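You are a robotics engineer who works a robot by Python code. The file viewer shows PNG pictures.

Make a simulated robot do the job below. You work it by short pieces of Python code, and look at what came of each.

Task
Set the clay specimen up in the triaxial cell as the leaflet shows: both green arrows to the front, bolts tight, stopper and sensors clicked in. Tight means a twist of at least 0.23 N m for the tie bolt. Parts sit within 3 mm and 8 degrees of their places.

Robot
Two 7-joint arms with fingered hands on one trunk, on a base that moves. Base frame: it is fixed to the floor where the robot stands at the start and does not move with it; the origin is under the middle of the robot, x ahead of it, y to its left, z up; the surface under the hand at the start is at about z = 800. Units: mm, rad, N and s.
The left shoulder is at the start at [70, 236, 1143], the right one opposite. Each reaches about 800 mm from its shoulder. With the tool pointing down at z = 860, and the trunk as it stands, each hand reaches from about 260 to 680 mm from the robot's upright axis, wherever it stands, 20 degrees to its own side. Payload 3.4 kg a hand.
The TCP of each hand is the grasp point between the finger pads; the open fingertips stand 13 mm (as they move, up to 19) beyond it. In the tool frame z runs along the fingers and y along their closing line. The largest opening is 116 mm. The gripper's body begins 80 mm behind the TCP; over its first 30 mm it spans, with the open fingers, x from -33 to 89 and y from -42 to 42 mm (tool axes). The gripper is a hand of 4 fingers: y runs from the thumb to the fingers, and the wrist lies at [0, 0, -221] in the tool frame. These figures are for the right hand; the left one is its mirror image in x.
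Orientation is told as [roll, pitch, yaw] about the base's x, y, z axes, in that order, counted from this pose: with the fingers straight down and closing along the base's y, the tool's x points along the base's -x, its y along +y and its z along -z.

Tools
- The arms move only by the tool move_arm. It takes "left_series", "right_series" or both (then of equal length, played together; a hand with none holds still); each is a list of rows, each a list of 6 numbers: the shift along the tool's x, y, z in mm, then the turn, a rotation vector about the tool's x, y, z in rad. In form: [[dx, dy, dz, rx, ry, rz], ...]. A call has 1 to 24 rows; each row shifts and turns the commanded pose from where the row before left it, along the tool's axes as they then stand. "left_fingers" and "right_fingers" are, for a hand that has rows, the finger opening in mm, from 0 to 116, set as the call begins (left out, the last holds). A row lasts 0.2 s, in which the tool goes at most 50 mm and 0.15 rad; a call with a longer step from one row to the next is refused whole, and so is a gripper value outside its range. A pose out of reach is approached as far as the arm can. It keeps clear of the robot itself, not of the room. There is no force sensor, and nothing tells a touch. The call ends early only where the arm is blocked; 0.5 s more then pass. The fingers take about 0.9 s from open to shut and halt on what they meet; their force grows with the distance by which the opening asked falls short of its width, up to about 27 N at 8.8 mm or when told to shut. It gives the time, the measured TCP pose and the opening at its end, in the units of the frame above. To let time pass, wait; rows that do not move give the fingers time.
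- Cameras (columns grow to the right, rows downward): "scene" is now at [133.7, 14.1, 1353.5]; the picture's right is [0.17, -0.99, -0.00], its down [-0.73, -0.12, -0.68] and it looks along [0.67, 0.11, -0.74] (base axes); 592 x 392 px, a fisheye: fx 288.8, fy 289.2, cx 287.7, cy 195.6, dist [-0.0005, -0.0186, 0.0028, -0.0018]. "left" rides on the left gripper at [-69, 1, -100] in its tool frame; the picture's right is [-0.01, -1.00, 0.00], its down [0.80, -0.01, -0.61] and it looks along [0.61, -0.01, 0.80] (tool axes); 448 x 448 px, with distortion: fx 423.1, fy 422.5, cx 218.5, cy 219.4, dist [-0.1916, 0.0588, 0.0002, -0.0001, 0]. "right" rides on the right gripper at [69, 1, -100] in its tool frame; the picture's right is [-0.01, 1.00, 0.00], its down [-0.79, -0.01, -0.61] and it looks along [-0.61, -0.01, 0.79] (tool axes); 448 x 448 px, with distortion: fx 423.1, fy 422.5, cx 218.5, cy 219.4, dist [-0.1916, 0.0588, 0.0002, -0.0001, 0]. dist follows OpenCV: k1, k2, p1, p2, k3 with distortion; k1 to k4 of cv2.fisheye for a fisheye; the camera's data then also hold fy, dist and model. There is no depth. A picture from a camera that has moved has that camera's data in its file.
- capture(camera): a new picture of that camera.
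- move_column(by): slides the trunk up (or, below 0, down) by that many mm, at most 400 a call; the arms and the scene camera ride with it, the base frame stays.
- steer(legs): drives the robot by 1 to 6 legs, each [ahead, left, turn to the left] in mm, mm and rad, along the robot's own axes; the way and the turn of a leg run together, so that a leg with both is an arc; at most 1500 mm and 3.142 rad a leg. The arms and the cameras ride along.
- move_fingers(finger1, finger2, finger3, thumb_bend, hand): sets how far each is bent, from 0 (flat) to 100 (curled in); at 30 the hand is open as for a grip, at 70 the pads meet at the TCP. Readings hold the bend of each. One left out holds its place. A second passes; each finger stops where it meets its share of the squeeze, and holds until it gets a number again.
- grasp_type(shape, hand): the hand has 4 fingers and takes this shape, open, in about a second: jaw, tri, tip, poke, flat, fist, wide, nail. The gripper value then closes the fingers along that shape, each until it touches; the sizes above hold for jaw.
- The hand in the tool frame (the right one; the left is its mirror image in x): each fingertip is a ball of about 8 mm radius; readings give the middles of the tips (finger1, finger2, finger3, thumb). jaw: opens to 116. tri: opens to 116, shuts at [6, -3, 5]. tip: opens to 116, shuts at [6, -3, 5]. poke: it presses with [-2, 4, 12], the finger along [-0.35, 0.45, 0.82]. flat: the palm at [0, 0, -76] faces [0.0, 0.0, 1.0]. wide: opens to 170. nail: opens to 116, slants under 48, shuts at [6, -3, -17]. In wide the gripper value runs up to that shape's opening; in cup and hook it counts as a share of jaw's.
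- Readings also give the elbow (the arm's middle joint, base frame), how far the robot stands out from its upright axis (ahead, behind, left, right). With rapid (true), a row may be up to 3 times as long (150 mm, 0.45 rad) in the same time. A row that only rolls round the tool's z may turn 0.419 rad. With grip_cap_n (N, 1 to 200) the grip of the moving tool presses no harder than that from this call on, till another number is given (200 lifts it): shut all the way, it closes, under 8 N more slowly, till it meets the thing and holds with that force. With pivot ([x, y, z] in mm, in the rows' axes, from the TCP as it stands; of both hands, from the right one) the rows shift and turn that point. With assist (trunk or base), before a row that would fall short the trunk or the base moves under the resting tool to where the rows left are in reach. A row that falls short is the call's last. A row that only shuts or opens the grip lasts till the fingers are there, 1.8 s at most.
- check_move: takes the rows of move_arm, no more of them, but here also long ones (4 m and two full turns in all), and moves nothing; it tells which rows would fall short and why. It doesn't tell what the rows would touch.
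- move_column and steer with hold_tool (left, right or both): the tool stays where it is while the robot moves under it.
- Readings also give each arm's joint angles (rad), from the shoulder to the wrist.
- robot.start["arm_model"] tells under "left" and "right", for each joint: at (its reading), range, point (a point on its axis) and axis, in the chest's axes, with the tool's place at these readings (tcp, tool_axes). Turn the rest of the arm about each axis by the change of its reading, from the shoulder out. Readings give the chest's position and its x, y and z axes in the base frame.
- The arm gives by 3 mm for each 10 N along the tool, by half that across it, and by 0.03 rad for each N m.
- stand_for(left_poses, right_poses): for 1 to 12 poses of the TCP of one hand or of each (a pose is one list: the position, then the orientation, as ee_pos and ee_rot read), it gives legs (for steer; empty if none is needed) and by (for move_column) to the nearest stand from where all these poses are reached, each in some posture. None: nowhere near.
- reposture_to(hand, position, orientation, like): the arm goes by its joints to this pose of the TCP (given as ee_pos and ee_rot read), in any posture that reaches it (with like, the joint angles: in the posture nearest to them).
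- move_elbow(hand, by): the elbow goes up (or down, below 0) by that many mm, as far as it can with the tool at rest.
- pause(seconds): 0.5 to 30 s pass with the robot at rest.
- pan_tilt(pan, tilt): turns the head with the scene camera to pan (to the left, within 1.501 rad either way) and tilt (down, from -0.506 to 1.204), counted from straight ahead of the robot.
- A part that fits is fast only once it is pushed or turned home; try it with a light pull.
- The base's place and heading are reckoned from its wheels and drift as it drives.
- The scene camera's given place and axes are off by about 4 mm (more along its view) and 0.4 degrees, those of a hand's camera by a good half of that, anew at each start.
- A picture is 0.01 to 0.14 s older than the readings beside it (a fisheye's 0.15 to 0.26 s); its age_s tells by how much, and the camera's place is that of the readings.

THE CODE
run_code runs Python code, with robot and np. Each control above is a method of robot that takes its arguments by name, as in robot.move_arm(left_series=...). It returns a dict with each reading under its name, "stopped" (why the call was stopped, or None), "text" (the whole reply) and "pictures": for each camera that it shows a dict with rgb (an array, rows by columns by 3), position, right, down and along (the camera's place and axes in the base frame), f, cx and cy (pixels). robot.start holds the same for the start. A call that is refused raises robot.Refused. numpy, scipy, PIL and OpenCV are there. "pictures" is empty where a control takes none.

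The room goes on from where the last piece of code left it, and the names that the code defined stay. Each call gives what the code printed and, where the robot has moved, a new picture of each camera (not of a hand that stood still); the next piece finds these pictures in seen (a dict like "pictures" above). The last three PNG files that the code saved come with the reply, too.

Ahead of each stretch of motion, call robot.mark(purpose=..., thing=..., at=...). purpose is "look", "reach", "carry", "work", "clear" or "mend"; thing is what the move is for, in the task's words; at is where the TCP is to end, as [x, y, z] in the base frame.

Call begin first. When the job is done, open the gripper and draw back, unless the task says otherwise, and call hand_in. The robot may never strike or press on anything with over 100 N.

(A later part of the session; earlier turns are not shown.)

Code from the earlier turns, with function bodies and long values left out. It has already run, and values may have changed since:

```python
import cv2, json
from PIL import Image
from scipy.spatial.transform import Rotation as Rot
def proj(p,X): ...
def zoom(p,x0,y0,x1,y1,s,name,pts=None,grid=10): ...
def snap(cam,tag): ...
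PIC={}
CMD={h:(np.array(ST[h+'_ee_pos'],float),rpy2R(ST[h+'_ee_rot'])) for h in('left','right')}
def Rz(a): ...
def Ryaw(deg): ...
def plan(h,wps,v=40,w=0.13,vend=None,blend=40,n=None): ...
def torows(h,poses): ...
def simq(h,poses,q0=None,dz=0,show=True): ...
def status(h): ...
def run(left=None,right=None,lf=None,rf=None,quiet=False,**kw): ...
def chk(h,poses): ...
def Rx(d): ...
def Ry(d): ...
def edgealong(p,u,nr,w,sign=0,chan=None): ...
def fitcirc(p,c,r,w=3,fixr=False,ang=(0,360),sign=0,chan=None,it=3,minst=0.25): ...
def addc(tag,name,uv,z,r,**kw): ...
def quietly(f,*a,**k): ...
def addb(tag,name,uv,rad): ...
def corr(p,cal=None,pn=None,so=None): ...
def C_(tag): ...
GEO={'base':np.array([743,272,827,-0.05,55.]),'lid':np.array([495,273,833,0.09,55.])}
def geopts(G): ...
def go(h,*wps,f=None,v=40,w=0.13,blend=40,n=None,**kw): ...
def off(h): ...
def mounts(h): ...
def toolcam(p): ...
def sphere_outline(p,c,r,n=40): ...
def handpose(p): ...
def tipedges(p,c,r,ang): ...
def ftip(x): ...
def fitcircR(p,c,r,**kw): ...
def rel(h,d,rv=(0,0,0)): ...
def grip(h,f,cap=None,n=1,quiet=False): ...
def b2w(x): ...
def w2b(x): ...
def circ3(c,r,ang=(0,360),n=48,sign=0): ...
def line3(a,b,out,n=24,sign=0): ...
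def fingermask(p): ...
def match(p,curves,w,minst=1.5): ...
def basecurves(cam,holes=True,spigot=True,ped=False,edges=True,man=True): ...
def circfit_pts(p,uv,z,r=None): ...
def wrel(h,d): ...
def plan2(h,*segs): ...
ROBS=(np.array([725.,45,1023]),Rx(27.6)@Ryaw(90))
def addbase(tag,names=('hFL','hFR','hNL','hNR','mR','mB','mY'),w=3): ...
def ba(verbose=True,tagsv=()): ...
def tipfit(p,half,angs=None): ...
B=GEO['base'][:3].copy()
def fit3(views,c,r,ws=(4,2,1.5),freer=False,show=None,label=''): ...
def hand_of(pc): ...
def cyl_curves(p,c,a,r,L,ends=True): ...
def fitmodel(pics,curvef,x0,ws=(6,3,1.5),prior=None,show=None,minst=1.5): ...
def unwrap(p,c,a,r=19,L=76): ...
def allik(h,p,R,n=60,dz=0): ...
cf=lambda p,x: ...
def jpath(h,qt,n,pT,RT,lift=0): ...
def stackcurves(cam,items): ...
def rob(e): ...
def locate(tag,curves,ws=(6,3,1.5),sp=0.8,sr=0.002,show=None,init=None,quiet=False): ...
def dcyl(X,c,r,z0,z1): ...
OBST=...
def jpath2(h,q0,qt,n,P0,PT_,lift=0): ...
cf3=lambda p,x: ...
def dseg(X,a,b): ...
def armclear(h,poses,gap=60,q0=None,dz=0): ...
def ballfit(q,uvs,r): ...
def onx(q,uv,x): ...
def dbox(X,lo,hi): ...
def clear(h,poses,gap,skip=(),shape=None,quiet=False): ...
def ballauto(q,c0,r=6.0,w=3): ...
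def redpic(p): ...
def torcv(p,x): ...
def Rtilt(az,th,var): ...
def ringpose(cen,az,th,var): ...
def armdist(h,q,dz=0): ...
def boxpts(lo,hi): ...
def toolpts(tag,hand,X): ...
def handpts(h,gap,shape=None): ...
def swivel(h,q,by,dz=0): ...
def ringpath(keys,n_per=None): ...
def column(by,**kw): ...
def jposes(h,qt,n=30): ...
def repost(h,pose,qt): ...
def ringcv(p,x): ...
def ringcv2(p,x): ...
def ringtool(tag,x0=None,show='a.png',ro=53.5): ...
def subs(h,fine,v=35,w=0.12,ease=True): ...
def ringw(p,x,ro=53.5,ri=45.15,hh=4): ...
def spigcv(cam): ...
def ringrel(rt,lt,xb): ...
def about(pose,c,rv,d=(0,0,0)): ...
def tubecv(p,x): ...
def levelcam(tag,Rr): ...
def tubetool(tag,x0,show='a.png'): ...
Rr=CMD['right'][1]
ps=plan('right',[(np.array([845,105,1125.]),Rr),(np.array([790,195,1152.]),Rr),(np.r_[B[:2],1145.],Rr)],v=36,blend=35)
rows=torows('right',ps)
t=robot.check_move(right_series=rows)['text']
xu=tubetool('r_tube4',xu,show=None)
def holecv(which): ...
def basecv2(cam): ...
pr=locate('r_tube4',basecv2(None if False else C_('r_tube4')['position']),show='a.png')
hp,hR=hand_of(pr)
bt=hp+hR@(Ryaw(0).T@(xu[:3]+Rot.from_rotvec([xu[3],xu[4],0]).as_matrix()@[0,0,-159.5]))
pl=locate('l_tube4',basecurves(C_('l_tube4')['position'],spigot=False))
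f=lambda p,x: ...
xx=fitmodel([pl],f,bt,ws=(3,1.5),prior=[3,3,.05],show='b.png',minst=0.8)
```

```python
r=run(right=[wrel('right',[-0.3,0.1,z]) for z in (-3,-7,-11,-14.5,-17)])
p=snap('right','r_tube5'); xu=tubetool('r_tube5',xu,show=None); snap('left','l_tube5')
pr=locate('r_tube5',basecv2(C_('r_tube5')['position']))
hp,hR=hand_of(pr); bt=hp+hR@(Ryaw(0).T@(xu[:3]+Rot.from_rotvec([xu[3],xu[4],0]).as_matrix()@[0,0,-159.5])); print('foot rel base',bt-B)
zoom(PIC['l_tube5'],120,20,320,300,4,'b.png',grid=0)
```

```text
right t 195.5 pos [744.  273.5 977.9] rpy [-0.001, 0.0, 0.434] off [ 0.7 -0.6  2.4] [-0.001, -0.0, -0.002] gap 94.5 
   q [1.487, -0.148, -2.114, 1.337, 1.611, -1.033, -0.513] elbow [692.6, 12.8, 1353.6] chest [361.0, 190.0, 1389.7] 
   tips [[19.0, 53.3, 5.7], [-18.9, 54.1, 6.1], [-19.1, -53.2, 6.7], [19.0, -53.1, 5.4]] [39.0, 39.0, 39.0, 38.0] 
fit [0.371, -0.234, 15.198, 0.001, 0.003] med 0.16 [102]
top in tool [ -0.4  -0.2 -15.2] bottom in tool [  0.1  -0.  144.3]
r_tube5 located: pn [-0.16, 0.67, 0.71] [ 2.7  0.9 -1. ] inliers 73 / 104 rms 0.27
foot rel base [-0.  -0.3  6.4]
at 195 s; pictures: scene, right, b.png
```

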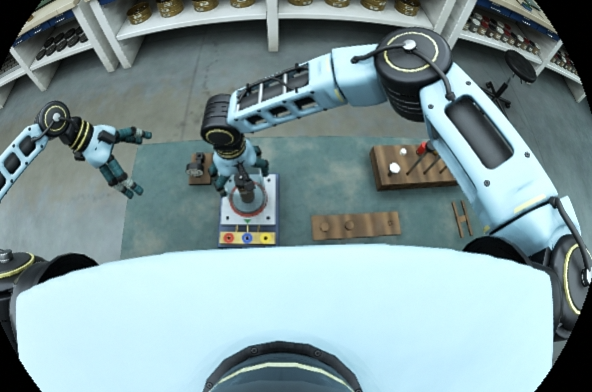

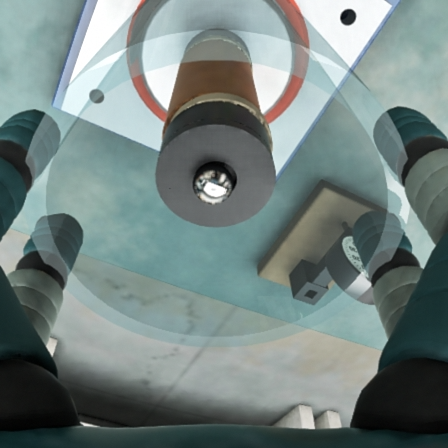

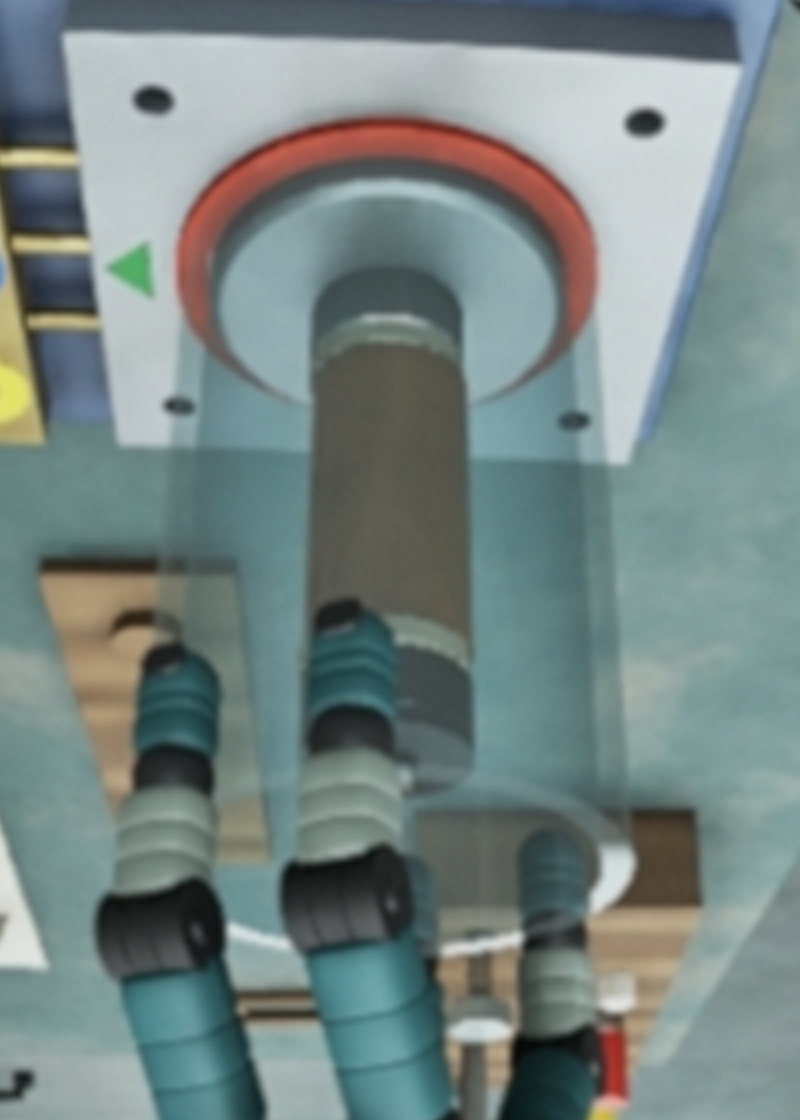

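```python
pl=locate('l_tube5',basecurves(C_('l_tube5')['position'],spigot=False))
f=lambda p,x:[circ3(np.r_[x[:2],x[2]],51.1,(-25,25),n=16,sign=-1),circ3(x[:3],45,(-25,25),n=16,sign=1),circ3(x[:3],51.1,(-110,-70),n=16,sign=-1),circ3(x[:3],45,(-110,-70),n=16,sign=1)]
xx=fitmodel([pl],f,np.r_[B[:2],991],ws=(3,1.5),prior=[1,.1,5],show='a.png',minst=0.8); print('rim',xx, xx-B)
f=lambda p,x:[circ3(np.r_[x[:2],x[2]],x[3],(20,160),n=40,sign=-1)]
xx=fitmodel([redpic(pl)],f,np.r_[B[:2],B[2],53.5],ws=(3,1.5),prior=[1,1,2,1]); print('ring lower outer edge',xx[:3]-B,xx[3])
a=zoom(PIC['l_tube5'],155,40,280,110,8,'b.png',grid=0,pts=np.vstack([proj(pl,circ3(B+[0,0,z],r,(30,150),n=12)[0]) for z,r in ((0,53.5),(4,53.5),(4,51.1),(6.4,51.1))]))
b=zoom(PIC['l_ring8'],155,40,280,110,8,'b.png',grid=0); c=zoom(PIC['l_tube5'],155,40,280,110,8,'b.png',grid=0)
Image.fromarray(np.vstack([a,c,b])).save('b.png')
```

```text
l_tube5 located: pn [0.64, -0.72, -0.5] [ 1.  -0.7  0.9] inliers 186 / 188 rms 0.20
fit [743.95, 274.012, 991.846] med 0.25 [43]
rim [743.9 274.  991.8] [  0.4   0.  165.1]
fit [743.448, 273.855, 827.306, 53.317] med 0.07 [40]
ring lower outer edge [-0.1 -0.2  0.6] 53.317278371181224
at 195 s; pictures: a.png, b.png
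```

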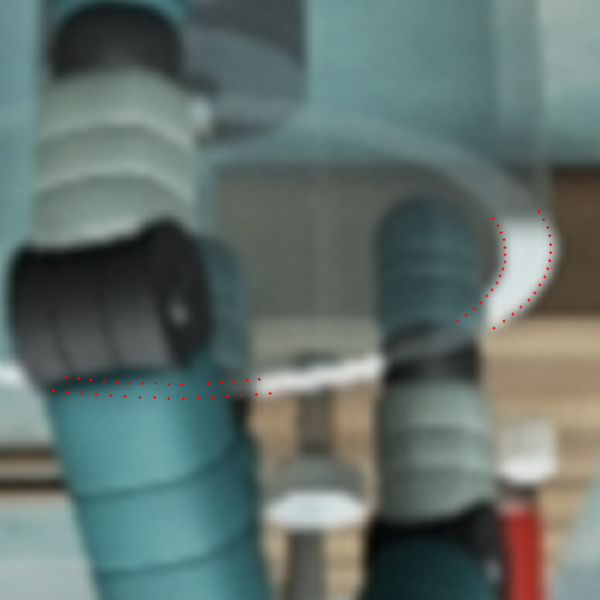

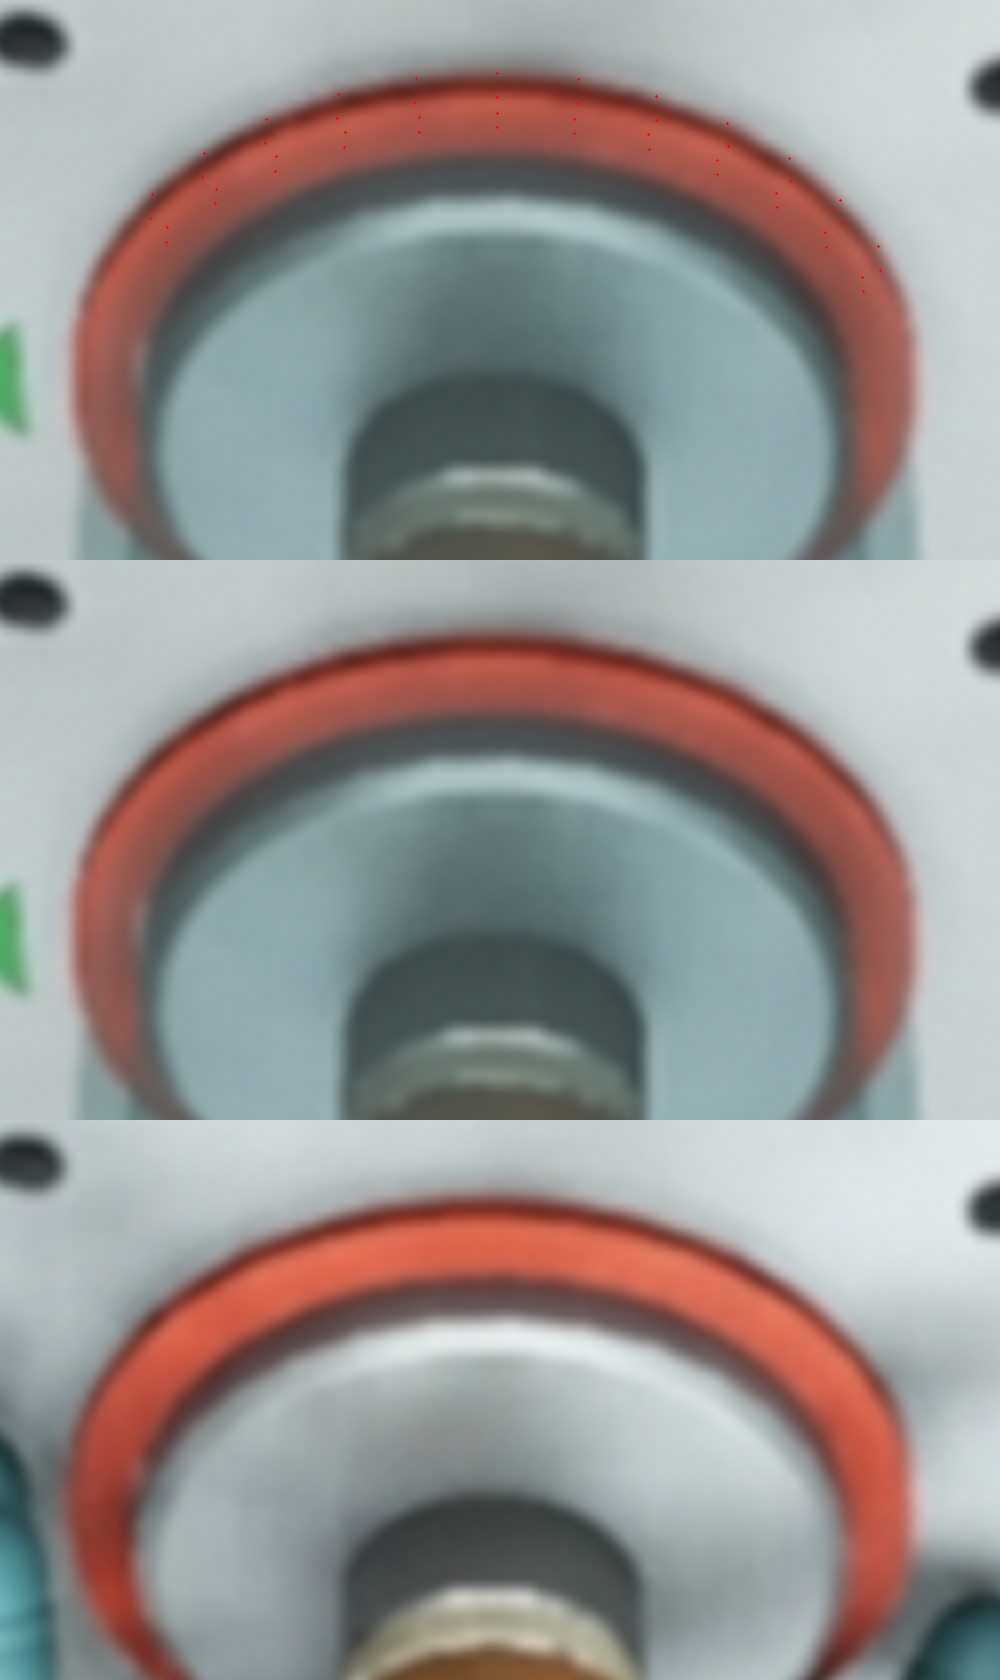

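```python
robot.mark(purpose='clear',thing='clear cylinder',at=[float(B[0]),float(B[1]),1030.])
r=run(right=[wrel('right',[0,0,0.5]),wrel('right',[0,0,1.5])],rf=116)
p=snap('right','r_tube6'); xu=tubetool('r_tube6',xu,show=None); snap('left','l_tube6')
pr=locate('r_tube6',basecv2(C_('r_tube6')['position']))
hp,hR=hand_of(pr); print('top rel base',hp+hR@(Ryaw(0).T@xu[:3])-B)
pl=locate('l_tube6',basecurves(C_('l_tube6')['position'],spigot=False))
f=lambda p,x:[circ3(x[:3],51.1,(-25,25),n=16,sign=-1),circ3(x[:3],45,(-25,25),n=16,sign=1),circ3(x[:3],51.1,(-85,-65),n=16,sign=-1),circ3(x[:3],45,(-85,-65),n=16,sign=1)]
xx=fitmodel([pl],f,np.r_[B[:2],991],ws=(3,1.5),prior=[1,.1,5],show='a.png',minst=0.8); print('rim', xx-B)
pl5=C_('l_tube5'); xx=fitmodel([pl5],f,np.r_[B[:2],991],ws=(3,1.5),prior=[1,.1,5],minst=0.8); print('rim before', xx-B)
```

```text
right t 197.1 pos [744.5 274.8 975.4] rpy [-0.001, 0.0, 0.434] off [ 1.2  0.7 -1.6] [-0.001, -0.0, -0.002] gap 115.1 
   q [1.485, -0.148, -2.115, 1.337, 1.609, -1.033, -0.513] elbow [691.7, 14.4, 1354.6] chest [362.2, 190.8, 1390.0] 
   tips [[18.7, 66.4, 4.5], [-19.0, 65.9, 4.9], [-18.8, -66.1, 3.9], [18.8, -66.5, 5.1]] [30.0, 30.0, 30.0, 30.0] 
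fit [0.052, -0.694, 16.671, 0.002, 0.002] med 0.18 [109]
top in tool [ -0.1  -0.7 -16.7] bottom in tool [  0.3  -0.4 142.8]
r_tube6 located: pn [0.57, 0.07, 0.67] [ 1.5 -0.4 -1. ] inliers 75 / 105 rms 0.24
top rel base [  0.4  -0.5 166.1]
l_tube6 located: pn [0.63, -0.69, -0.45] [ 1.  -0.8  0.9] inliers 187 / 188 rms 0.20
fit [743.752, 274.01, 991.945] med 0.25 [51]
rim [  0.2   0.  165.2]
fit [744.037, 274.012, 991.754] med 0.33 [53]
rim before [  0.5   0.  165. ]
at 197 s; pictures: scene, right, a.png
```

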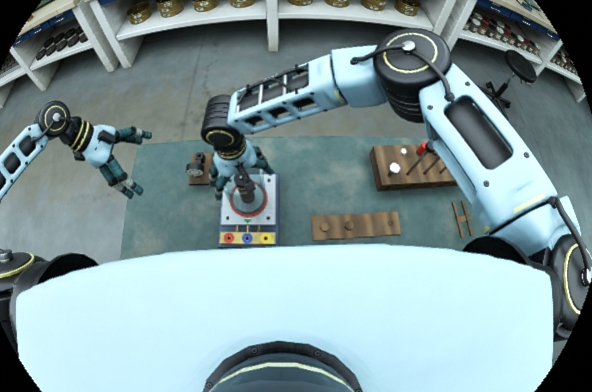

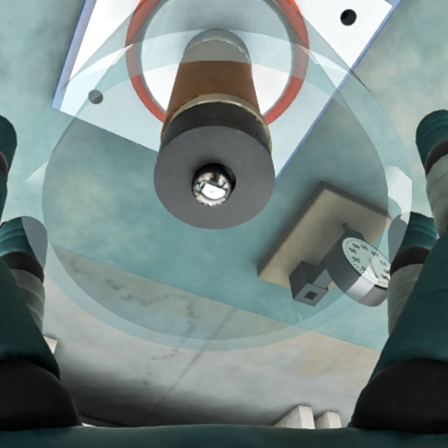

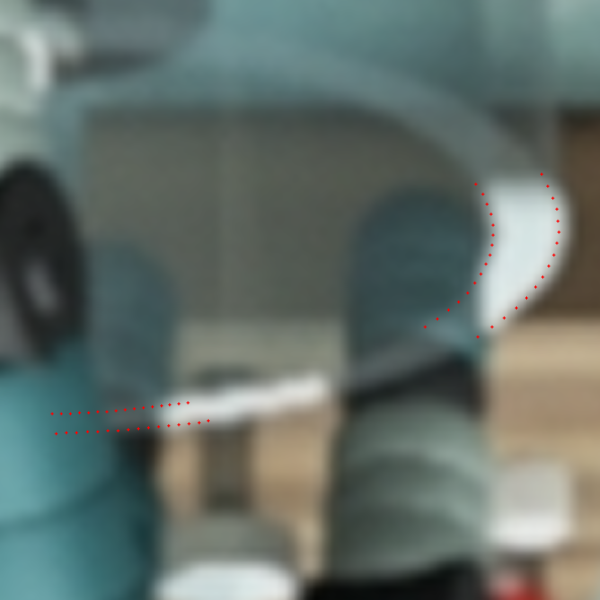

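```python
L=GEO['lid']; print(L)
cands=[]
for t,p in PIC.items():
    try:
        pc=C_(t); v=L[:3]-pc['position']
        if v@pc['along']>50:
            u=proj(pc,L[:3]); h,w=p['rgb'].shape[:2]
            if 30<u[0]<w-30 and 30<u[1]<h-30: cands.append((t,p['cam'],round(np.linalg.norm(v)),u.round().tolist()))
    except Exception as e: pass
print(cands); print(list(PIC.keys()))
```

```text
[485.9 272.2 820.8   0.1  55. ]
[('S0', 'scene', 697, [202.0, 221.0]), ('S1', 'scene', 858, [218.0, 263.0]), ('L2', 'left', 794, [299.0, 198.0]), ('S3', 'scene', 715, [249.0, 293.0]), ('S4', 'scene', 713, [249.0, 292.0]), ('S7', 'scene', 715, [249.0, 292.0]), ('S10', 'scene', 714, [248.0, 293.0]), ('S12', 'scene', 717, [248.0, 292.0]), ('S18', 'scene', 712, [249.0, 292.0]), ('S24', 'scene', 715, [249.0, 292.0]), ('L36', 'left', 407, [221.0, 337.0]), ('L38', 'left', 402, [222.0, 346.0]), ('S53', 'scene', 714, [249.0, 292.0]), ('s_ring0', 'scene', 762, [251.0, 293.0]), ('s_ring1', 'scene', 764, [251.0, 293.0]), ('s_tube0', 'scene', 767, [251.0, 293.0])]
['S0', 'R0', 'L0', 'S1', 'R1', 'L1', 'S2', 'R2', 'L2', 'S3', 'S4', 'R4', 'L4', 'R5', 'L5', 'R6', 'L6', 'S7', 'R7', 'L7', 'L8', 'R8', 'R9', 'L9', 'S10', 'R10', 'L10', 'L11', 'S12', 'R12', 'L12', 'R13', 'L13', 'R14', 'L14', 'R15', 'R16', 'L16', 'R17', 'L17', 'R18', 'S18', 'L18', 'R19', 'R20', 'L20', 'R21', 'L21', 'L22', 'L23', 'S24', 'R24', 'L24', 'R25', 'L25', 'R26', 'L26', 'R27', 'L27', 'R28', 'L28', 'R29', 'L29', 'L30', 'L31', 'L32', 'L33', 'L34', 'R34', 'L35', 'R36', 'L36', 'R37', 'R38', 'L38', 'R39', 'L39', 'R40', 'L40', 'L41', 'R42', 'L42', 'R43', 'L43', 'R44', 'R45', 'R46', 'R47', 'R48', 'L48', 'R49', 'R50', 'R51', 'R52', 'L52', 'S53', 'L53', 'R54', 'R55', 'R56', 'R57', 'R58', 'R59', 'L59', 'R60', 'L60', 'r_ring0', 's_ring0', 'l_ring0',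 'r_ring1', 's_ring1', 'l_ring1', 'r_ring2', 'r_ring3', 'r_ring4', 'r_ring5', 'l_ring5', 'r_ring6', 'l_ring6', 'r_ring7', 'l_ring7', 'r_ring8', 'l_ring8', 'r_tube0', 'l_tube0', 's_tube0', 'r_tube1', 'r_tube2', 'r_tube3', 'l_tube3', 'r_tube4', 'l_tube4', 'r_tube5', 'l_tube5', 'r_tube6', 'l_tube6']
at 197 s; pictures: none, as the robot has not moved
```

```python
ims=[]
for t in ('S0','S1','L2','L36'):
    pc=C_(t); u=proj(pc,L[:3]+[0,0,20]); d=np.linalg.norm(L[:3]-pc['position']); h=130/d*pc['f']
    ims.append(cv2.resize(zoom(PIC[t],u[0]-h,u[1]-h,u[0]+h,u[1]+h,550/2/h,'a.png',grid=0),(550,550)))
Image.fromarray(np.vstack([np.hstack(ims[:2]),np.hstack(ims[2:])])).save('a.png')
ims=[cv2.resize(PIC[t]['rgb'],(592,448)) for t in ('S0','R0','L0','R1','L1','R2')]
Image.fromarray(np.vstack([np.hstack(ims[:3]),np.hstack(ims[3:])])).save('b.png')
import os; print(os.listdir('.'))
```

```text
['now.json', '.link', 'r.png', 'leaf.png', '.new', 'parts.png', 'a.png', '.mark', 'c.png', '.shown', 'printed.txt', 'pics', 'b.png']
at 197 s; pictures: a.png, b.png
```

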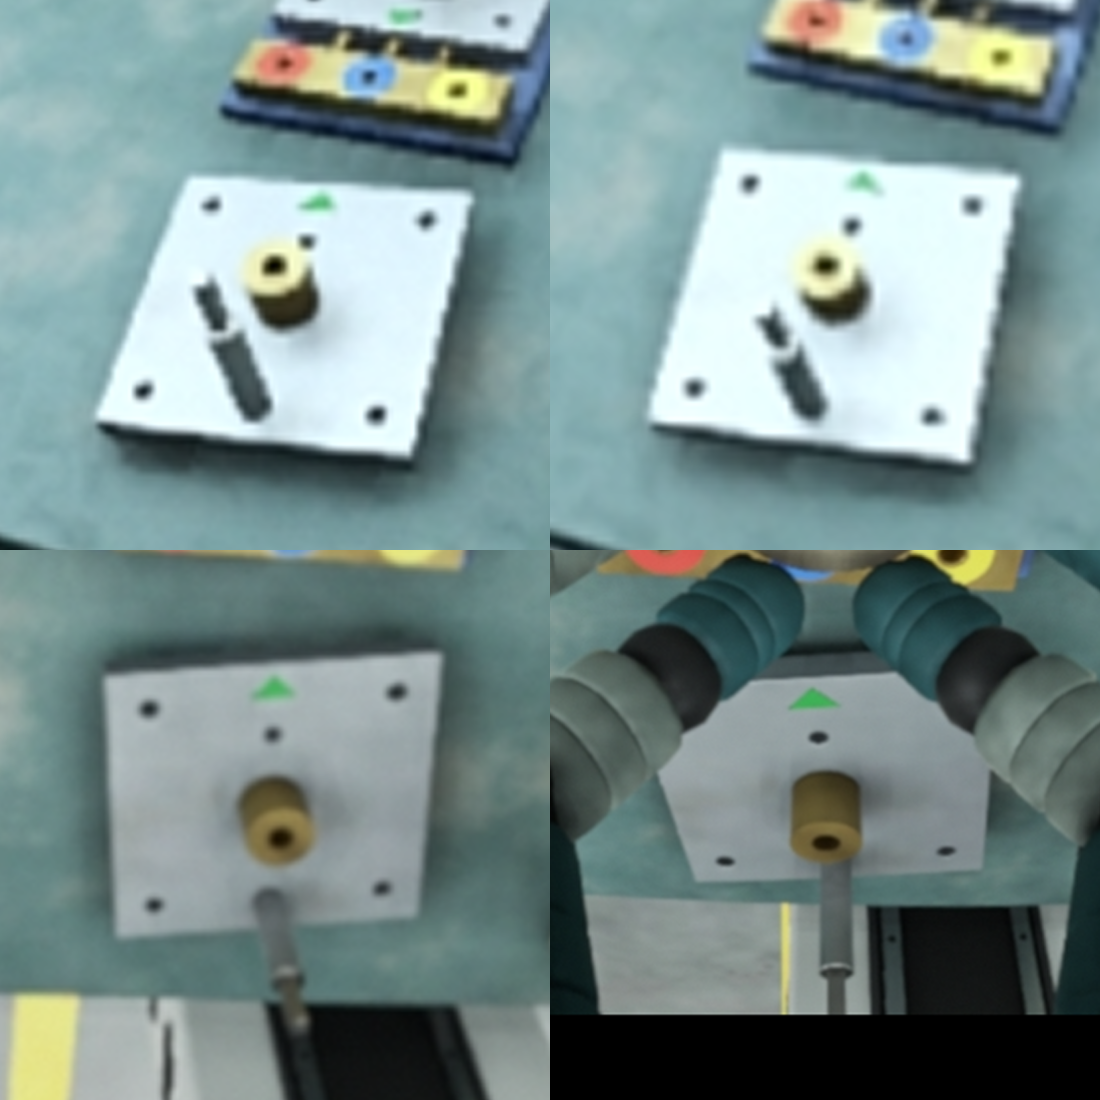

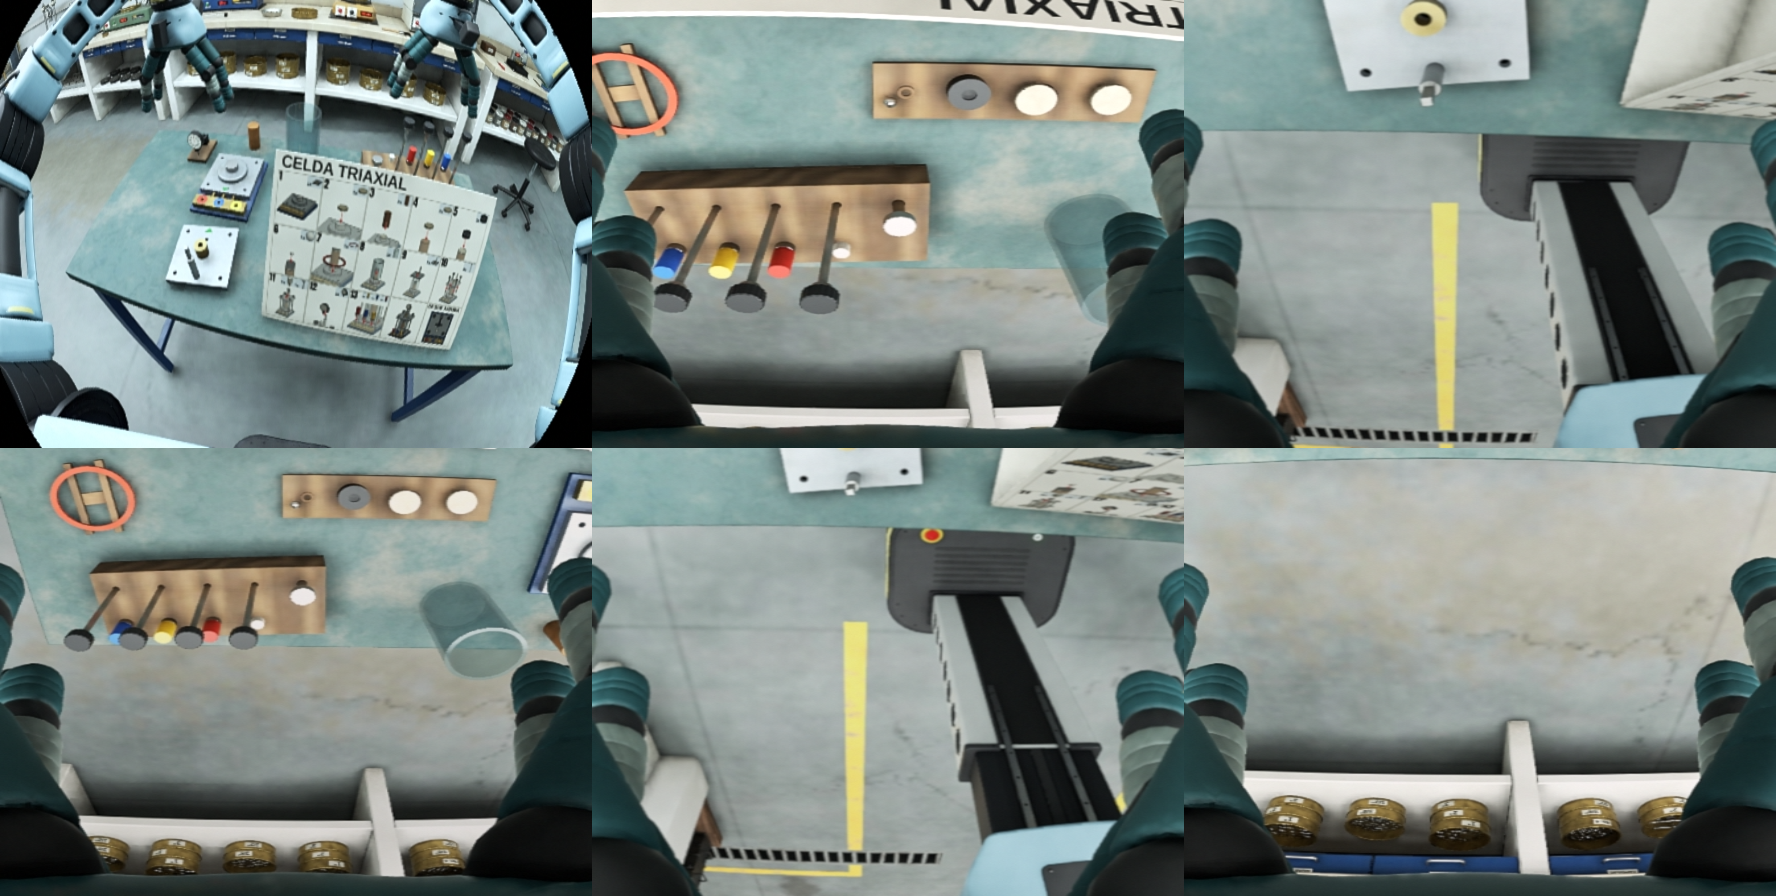

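```python
im=Image.open('leaf.png'); print(im.size); im.save('a.png')
```

```text
(1250, 975)
at 197 s; pictures: a.png
```

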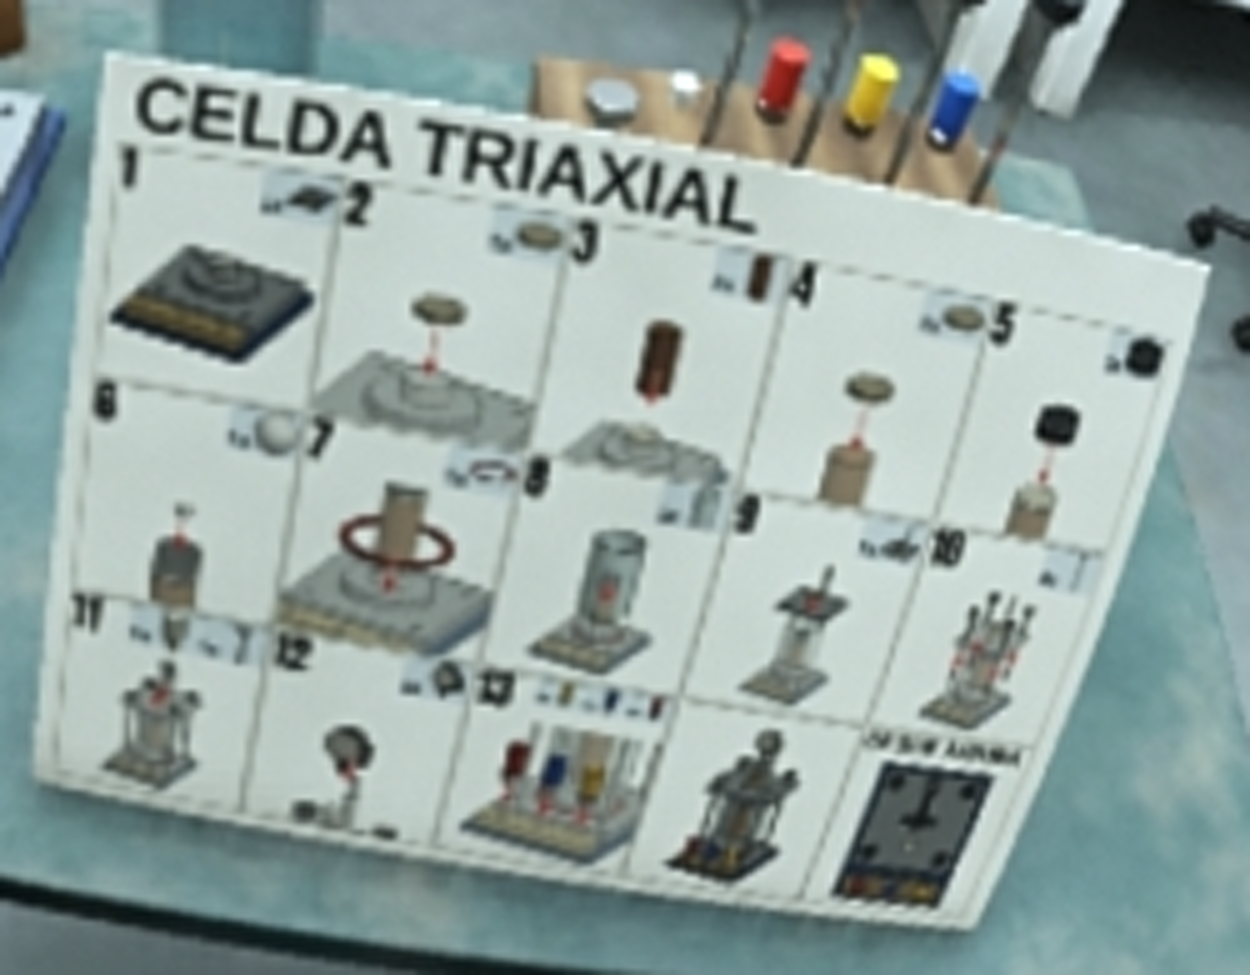

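```python
status('left'); print(CMD['left'])
OBST['tube']=(B[:2],52,800,993); 
yl=np.degrees(L[3]); yb=np.degrees(GEO['base'][3]); print(yl,yb)
wps=[(np.array([600,420,1050.]),Rx(-10)@Ryaw(45)),(np.r_[L[:2],985],Ryaw(yl)),(np.r_[L[:2],842],Ryaw(yl))]
ps=plan('left',wps,v=40); S=simq('left',ps); clear('left',ps,60); armclear('left',ps,60); chk('left',ps)
for tgt in (180+yb,-180+yb):
    pp=[(np.r_[L[:2],842+z],Ryaw(yl)) for z in (0,50,100)]+[(np.r_[L[:2]+(np.array([560,300])-L[:2])*t,942+120*t],Ryaw(yl+(tgt-yl)*t*0.6)) for t in np.linspace(0.1,1,8)]+[(np.r_[np.array([560,300])+(B[:2]-[560,300])*t,1062],Ryaw(yl+(tgt-yl)*(0.6+0.4*t))) for t in np.linspace(0.1,1,8)]+[(np.r_[B[:2],1025],Ryaw(tgt))]
    print(tgt); simq('left',pp,q0=S[-1][0])
```

```text
left t 197.1 pos [ 745.8  493.6 1073. ] rpy [0.001, 0.48, 1.57] off [-2.2  0.6  0. ] [0.002, 0.001, -0.001] gap 115.7 
   q [0.539, 1.494, -0.874, 1.936, -1.279, 1.11, 0.271] elbow [469.8, 695.2, 1363.1] chest [362.2, 190.8, 1390.0] 
   tips [[-19.5, 66.2, 4.5], [19.3, 66.3, 4.6], [18.5, -65.8, 2.4], [-19.5, -65.8, 4.4]] [30.0, 30.0, 30.0, 27.0] 
(array([ 748.,  493., 1073.]), array([[-0. , -1. ,  0. ],
       [-0.9,  0. , -0.5],
       [ 0.5, -0. , -0.9]]))
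5.205549530081114 -2.7793725327474212
   0 [ 735.6  486.9 1071.1] [0.53, 1.49, -0.88, 1.98, -1.32, 1.11, 0.25] err 0.0 elbow [ 470.  697. 1362.]
   4 [ 645.8  442.6 1057.1] [0.45, 1.62, -0.96, 2.41, -1.71, 1.03, 0.23] err 0.0 elbow [ 452.  700. 1387.]
   8 [ 560.1  368.3 1027.3] [-0.5, 0.32, -0.24, 2.49, -2.84, 1.94, -0.55] err 0.123 elbow [ 330.  506. 1147.]
   12 [487.7 274.4 965.4] [0.33, 0.7, -1.61, 2.42, -2.84, 1.7, 0.17] err 0.0 elbow [ 504.  579. 1174.]
   16 [485.9 272.2 842. ] [0.48, 0.59, -1.89, 1.98, -2.84, 1.3, 0.3] err 0.0 elbow [ 536.  553. 1170.]
clearance {'post': (16, 16), 'bush': (16, 16), 'table': (28, 16)}
left leaflet clearance (91, 'hand', 13) max ik err 0.123 end q [0.48, 0.59, -1.89, 1.98, -2.84, 1.3, 0.3] elbow [ 536.  553. 1170.]
check: left hand would fall short: row 7, 8, 9, 10, 11 (row 7: joint 4 at its end (1 is at the shoulder); short by 26.0 mm and 0.122 rad; another posture of the arm reaches the last pose; with assist the robot looks for a place from which the rows are in reach)
left fingertips at the last pose, as now bent (base frame): [[497.0, 342.0, 837.0], [459.0, 338.0, 837.0], [470.0, 207.0, 838.0], [508.0, 210.0, 837.0]]
177.22062746725257
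   0 [485.9 272.2 842. ] [0.48, 0.59, -1.89, 1.98, -2.84, 1.3, 0.3] err 0.0 elbow [ 536.  553. 1170.]
   5 [512.4 282.1 984.9] [0.46, 0.73, -1.6, 2.46, -2.7, 1.71, 0.83] err 0.0 elbow [ 529.  586. 1190.]
   10 [ 560.  300. 1062.] [0.42, 0.64, -1.18, 2.49, -2.42, 1.99, 1.82] err 0.084 elbow [ 538.  568. 1180.]
   15 [ 672.8  284.  1062. ] [0.48, 0.55, -0.94, 2.25, -2.36, 1.99, 2.29] err 0.0 elbow [ 559.  547. 1180.]
   19 [ 743.6  274.  1025. ] [0.51, 0.42, -0.89, 1.93, -2.45, 1.88, 2.54] err 0.0 elbow [ 574.  517. 1174.]
-182.77937253274743
   0 [485.9 272.2 842. ] [0.48, 0.59, -1.89, 1.98, -2.84, 1.3, 0.3] err 0.0 elbow [ 536.  553. 1170.]
   5 [512.4 282.1 984.9] [0.84, 0.68, -1.91, 2.46, -2.55, 1.58, -0.28] err 0.0 elbow [ 596.  575. 1228.]
   10 [ 560.  300. 1062.] [0.43, 0.64, -1.18, 2.49, -2.42, 1.99, -1.95] err 0.084 elbow [ 538.  568. 1180.]
   15 [ 672.8  284.  1062. ] [0.67, 0.64, -1.11, 2.25, -2.22, 1.86, -2.9] err 0.0 elbow [ 586.  568. 1214.]
   19 [ 743.6  274.  1025. ] [2.03, 0.14, -2.55, 2.05, -1.62, 0.6, -2.98] err 0.113 elbow [ 686.  447. 1489.]
at 197 s; pictures: scene
```

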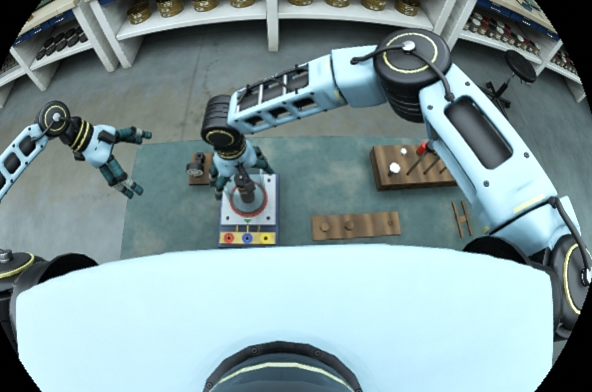

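```python
wps=[(np.array([660,440,1000.]),Rx(-10)@Ryaw(55)),(np.array([560,340,950.]),Ryaw(20)),(np.r_[L[:2],935],Ryaw(yl))]
pl_=plan('left',wps,v=36,w=0.12); S=simq('left',pl_); clear('left',pl_,62); chk('left',pl_+plan2('left',([pl_[-1]],{'n':1}),([(np.r_[L[:2],842],Ryaw(yl))],{'v':30}))[1:])
pr_=plan('right',[(np.r_[B[:2],1045],Ryaw(25)),(np.array([735,170,1055.]),Rx(10)@Ryaw(55)),(np.array([735,30,1040.]),ROBS[1])],v=36,w=0.12,blend=25)
S=simq('right',pr_); clear('right',pr_[3:],116); armclear('right',pr_,116); chk('right',pr_); print(len(pl_),len(pr_)); print([a[0].round().tolist() for a in pr_[:5]])
```

```text
0 [ 739.5  487.9 1065.9] [0.53, 1.47, -0.88, 1.95, -1.34, 1.11, 0.26] err 0.0 elbow [ 473.  696. 1357.]
   3 [ 692.9  459.8 1027.3] [0.47, 1.46, -0.96, 2.17, -1.68, 1.07, 0.25] err 0.0 elbow [ 471.  695. 1349.]
   6 [643.3 423.2 991.7] [0.4, 1.35, -1.08, 2.33, -2.11, 1.15, 0.28] err 0.0 elbow [ 478.  687. 1317.]
   9 [586.5 366.5 963.2] [0.35, 1.1, -1.26, 2.4, -2.48, 1.38, 0.23] err 0.0 elbow [ 491.  657. 1254.]
   12 [516.2 299.9 941.1] [0.29, 0.81, -1.5, 2.36, -2.8, 1.57, 0.15] err 0.0 elbow [ 494.  603. 1189.]
   14 [485.9 272.2 935. ] [0.38, 0.68, -1.7, 2.32, -2.84, 1.6, 0.21] err 0.0 elbow [ 514.  575. 1175.]
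clearance {'post': (40, 14)}
check: every row is in reach
left fingertips at the last pose, as now bent (base frame): [[497.0, 341.0, 837.0], [459.0, 338.0, 837.0], [470.0, 207.0, 838.0], [508.0, 210.0, 837.0]]
   0 [743.3 274.1 995.7] [1.53, -0.13, -2.09, 1.38, 1.63, -1.06, -0.51] err 0.0 elbow [ 694.   12. 1364.]
   3 [ 740.5  237.4 1048.5] [1.67, 0.09, -2.04, 1.67, 1.62, -1.04, -0.64] err 0.0 elbow [ 701.  -47. 1405.]
   6 [ 735.5  172.9 1054.1] [1.71, 0.39, -2.09, 1.93, 1.55, -0.92, -1.02] err 0.0 elbow [ 688. -130. 1414.]
   9 [ 735.   103.5 1047.9] [1.73, 0.75, -2.19, 2.09, 1.48, -0.75, -1.52] err 0.0 elbow [ 642. -216. 1409.]
   12 [ 735.    38.2 1040.9] [1.7, 1.06, -2.24, 2.08, 1.7, -0.68, -2.29] err 0.0 elbow [ 581. -274. 1394.]
   13 [ 735.   30. 1040.] [1.69, 1.09, -2.23, 2.07, 1.74, -0.68, -2.39] err 0.0 elbow [ 573. -279. 1391.]
clearance {'tube': (44, 0)}
right leaflet clearance (114, 'hand', 9) max ik err 0.0 end q [1.69, 1.09, -2.23, 2.07, 1.74, -0.68, -2.39] elbow [ 573. -279. 1391.]
check: every row is in reach
right fingertips at the last pose, as now bent (base frame): [[669.0, 15.0, 1027.0], [669.0, 49.0, 1044.0], [801.0, 49.0, 1044.0], [801.0, 15.0, 1026.0]]
15 14
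[[743.0, 274.0, 996.0], [743.0, 273.0, 1030.0], [742.0, 259.0, 1046.0], [741.0, 237.0, 1049.0], [739.0, 216.0, 1051.0]]
at 197 s; pictures: scene
```

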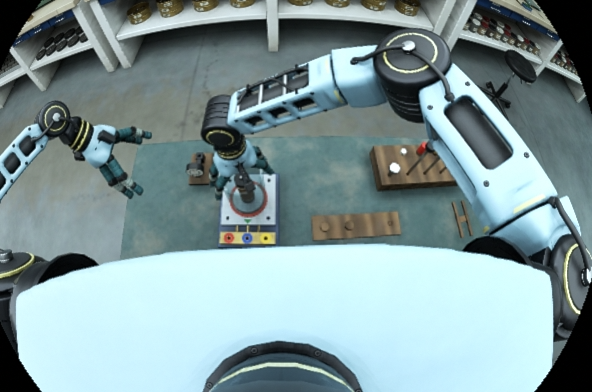

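```python
robot.mark(purpose='reach',thing='lid',at=[float(L[0]),float(L[1]),842.])
r=run(left=pl_,right=pr_,lf=56)
p=snap('left','l_lid0'); snap('right','r_lid0')
Image.fromarray(cv2.resize(p['rgb'],None,fx=2.4,fy=2.4,interpolation=cv2.INTER_CUBIC)).save('a.png')
Image.fromarray(cv2.resize(PIC['r_lid0']['rgb'],None,fx=2.4,fy=2.4,interpolation=cv2.INTER_CUBIC)).save('b.png')
```

```text
left t 201.5 pos [483.1 273.6 936. ] rpy [0.005, -0.005, 0.088] off [-2.8  1.4  1. ] [0.005, -0.005, -0.003] gap 55.7 
   q [0.363, 0.693, -1.702, 2.325, -2.868, 1.604, 0.208] elbow [508.3, 575.6, 1179.2] chest [360.9, 186.8, 1390.9] 
   tips [[-18.8, 35.9, 5.1], [18.9, 36.4, 4.7], [18.9, -36.1, 4.5], [-19.4, -36.0, 4.9]] [51.0, 51.0, 50.0, 51.0] 
right t 201.5 pos [ 734.2   30.6 1038.5] rpy [0.001, -0.479, 1.571] off [-0.8  0.6 -1.5] [-0.003, 0.001, 0.001] gap 115.2 
   q [1.618, 1.108, -2.152, 2.075, 1.686, -0.71, -2.363] elbow [568.9, -283.4, 1384.0] chest [360.9, 186.8, 1390.9] 
   tips [[18.7, 66.4, 4.5], [-19.0, 65.9, 4.9], [-18.8, -66.1, 3.9], [18.8, -66.5, 5.1]] [30.0, 30.0, 30.0, 30.0]
at 202 s; pictures: scene, right, left, a.png, b.png
```

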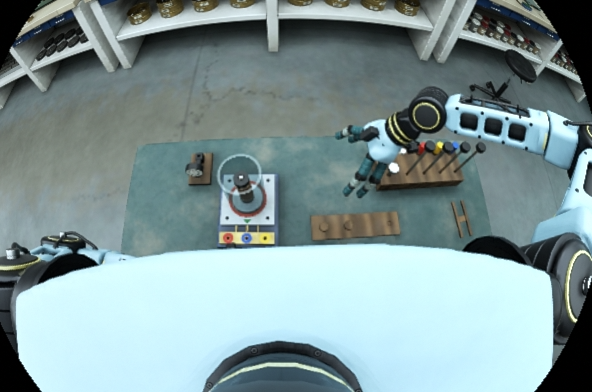

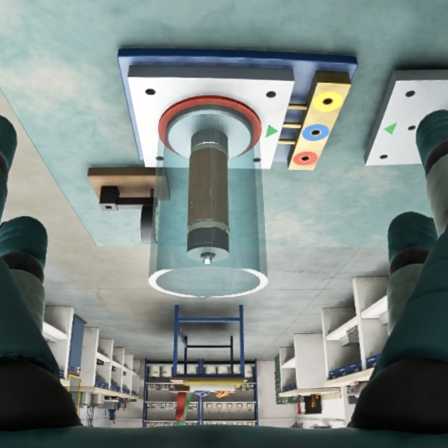

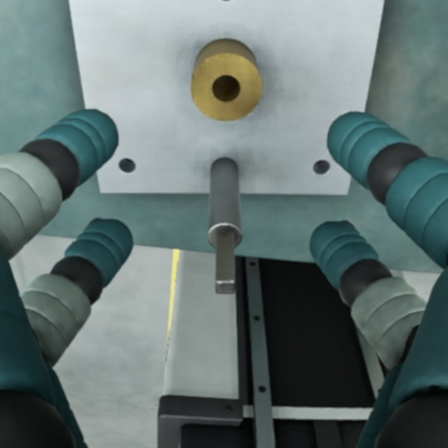

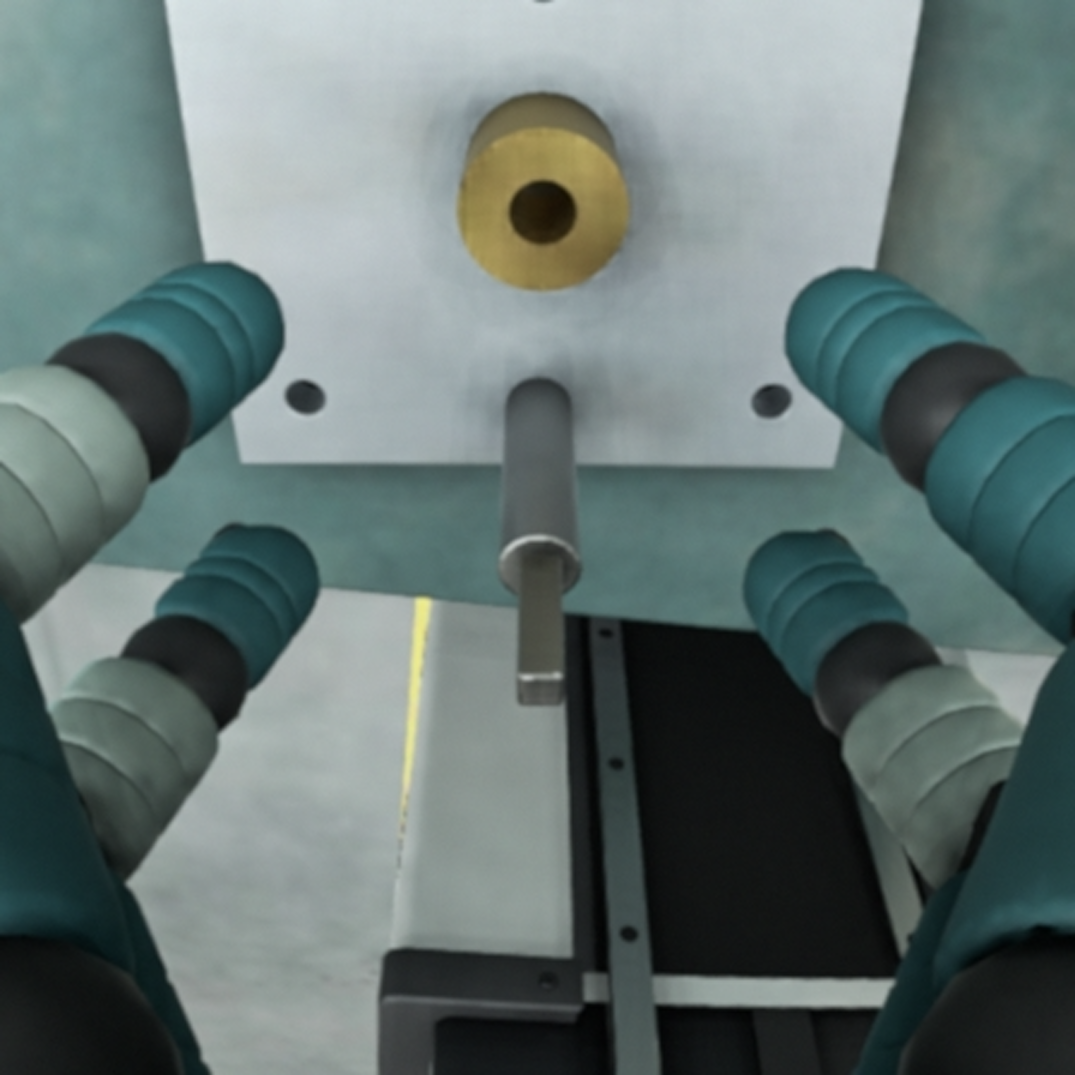

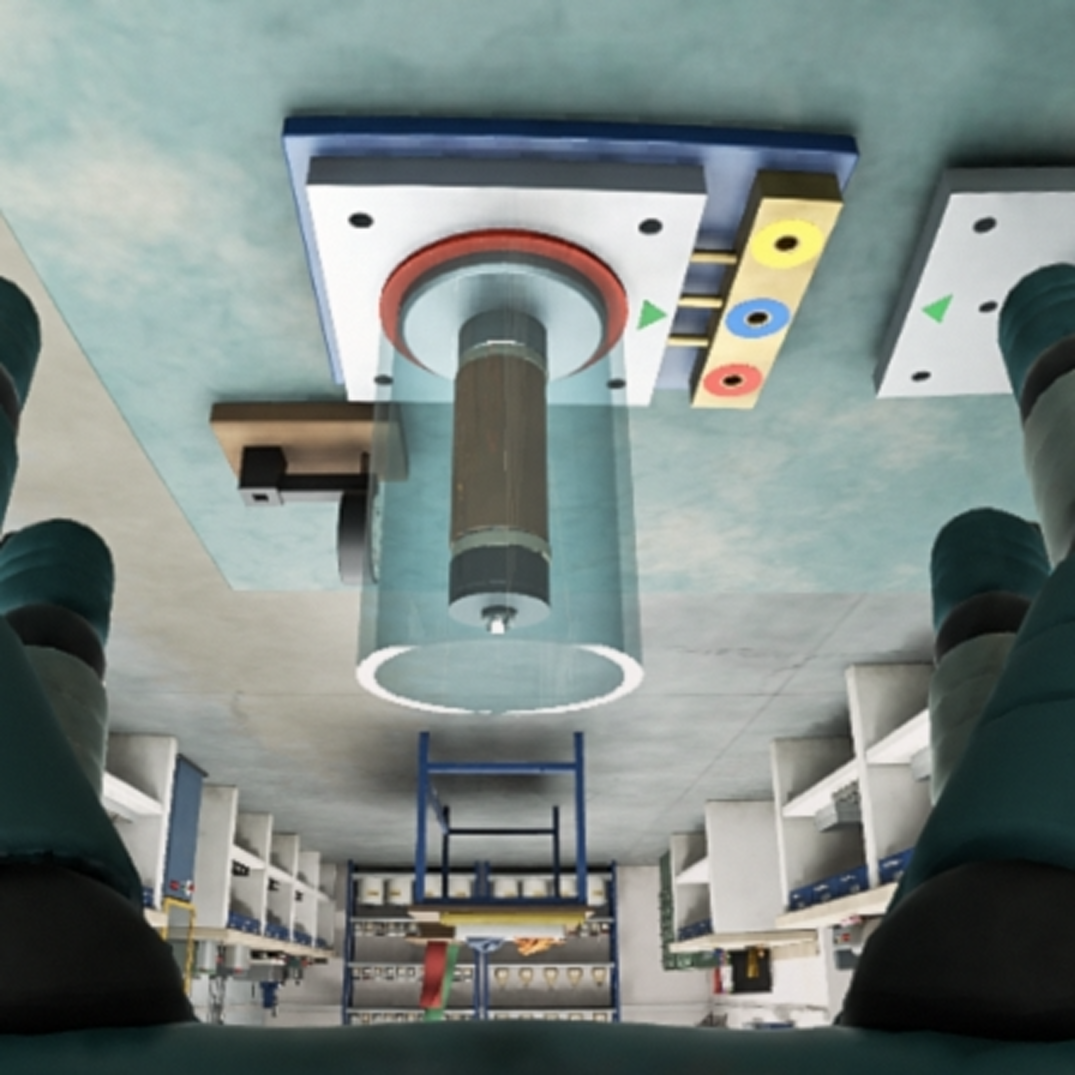

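```python
pr=locate('r_lid0',basecurves(C_('r_lid0')['position'],spigot=False))
xx=fitmodel([pr,C_('l_tube6')][:1],lambda p,x:[circ3(x[:3],51.1,n=60,sign=-1),circ3(x[:3],45,n=60,sign=1)],np.r_[B[:2],991.8],ws=(3,1.5),prior=[2,2,3]); print('rim',xx-B)
# lid model in its own frame: x toward the arrow
def xf(cv,c,Q): return [(c+a@Q.T,b@Q.T,o@Q.T,s) for a,b,o,s in cv]
LG=dict(rb=15.,hb=28.,rh=6.,px=-58.,rp=7.,hp=62.,hq=90.,sq=4.,vx=38.)
def lidlocal(g,camloc,parts):
    cv=[]; h=75.2; p={'position':camloc}
    if 'holes' in parts: cv+=[circ3(np.array([sx*56,sy*56,0.]),4.2,n=16,sign=1) for sx in(1,-1) for sy in(1,-1)]
    if 'edges' in parts:
        for k in range(4):
            Q=Rz(k*np.pi/2); cv.append(line3(Q@[h,-h,0],Q@[h,h,0],Q@[1,0,0],n=30,sign=-1))
    if 'bush' in parts:
        az=np.degrees(np.arctan2(camloc[1],camloc[0]))
        cv+=[circ3(np.array([0,0,g['hb']]),g['rb'],(az+80,az+280),n=30),circ3(np.array([0,0,g['hb']]),g['rh'],n=24,sign=1),circ3(np.zeros(3),g['rb'],(az-65,az+65),n=20,sign=1)]
    if 'post' in parts:
        c=np.array([g['px'],0,0]); az=np.degrees(np.arctan2(camloc[1],camloc[0]-g['px']))
        cv+=cyl_curves(p,c+[0,0,g['hp']/2],[0,0,1],g['rp'],g['hp']-6,ends=False)+[circ3(c,g['rp'],(az-70,az+70),n=14,sign=1),circ3(c+[0,0,g['hp']],g['rp'],(az-70,az+70),n=14)]
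    return cv
def lidcv(p,x,g=None,parts=('holes','edges')):
    Q=Rot.from_rotvec([x[4],x[5],0]).as_matrix()@Rz(x[3]); return xf(lidlocal(g or LG,Q.T@(p['position']-x[:3]),parts),x[:3],Q)
pl=C_('l_lid0')
xl=fitmodel([pl],lidcv,np.r_[L[:4],0,0],ws=(8,4,2,1.5),prior=[5,5,5,.05,.002,.002]); 
xl2=fitmodel([pr],lidcv,np.r_[L[:4],0,0],ws=(4,2,1.5),prior=[5,5,1,.05,.001,.001])
ks=['rb','hb','rh','px','rp','hp']
y=fitmodel([pl],lambda p,y:lidcv(p,xl,dict(LG,**dict(zip(ks,y))),('bush','post')),[LG[k] for k in ks],ws=(8,4,2,1.5),prior=[5]*6,show='a.png'); LG.update(zip(ks,y))
zoom(PIC['l_lid0'],195,200,255,310,9,'b.png',grid=10)
```

```text
r_lid0 located: pn [-0.31, -0.81, 0.69] [-0.4 -0.4  0.8] inliers 185 / 188 rms 0.23
fit [744.26, 272.35, 992.084] med 0.20 [98]
rim [  0.7  -1.7 165.3]
fit [486.751, 271.508, 821.424, 0.092, -0.001, -0.0] med 0.09 [86]
fit [485.607, 271.851, 821.115, 0.091, 0.0, 0.0] med 0.08 [87]
fit [15.913, 28.555, 6.237, -58.383, 7.84, 62.977] med 0.16 [136]
at 202 s; pictures: a.png, b.png
```

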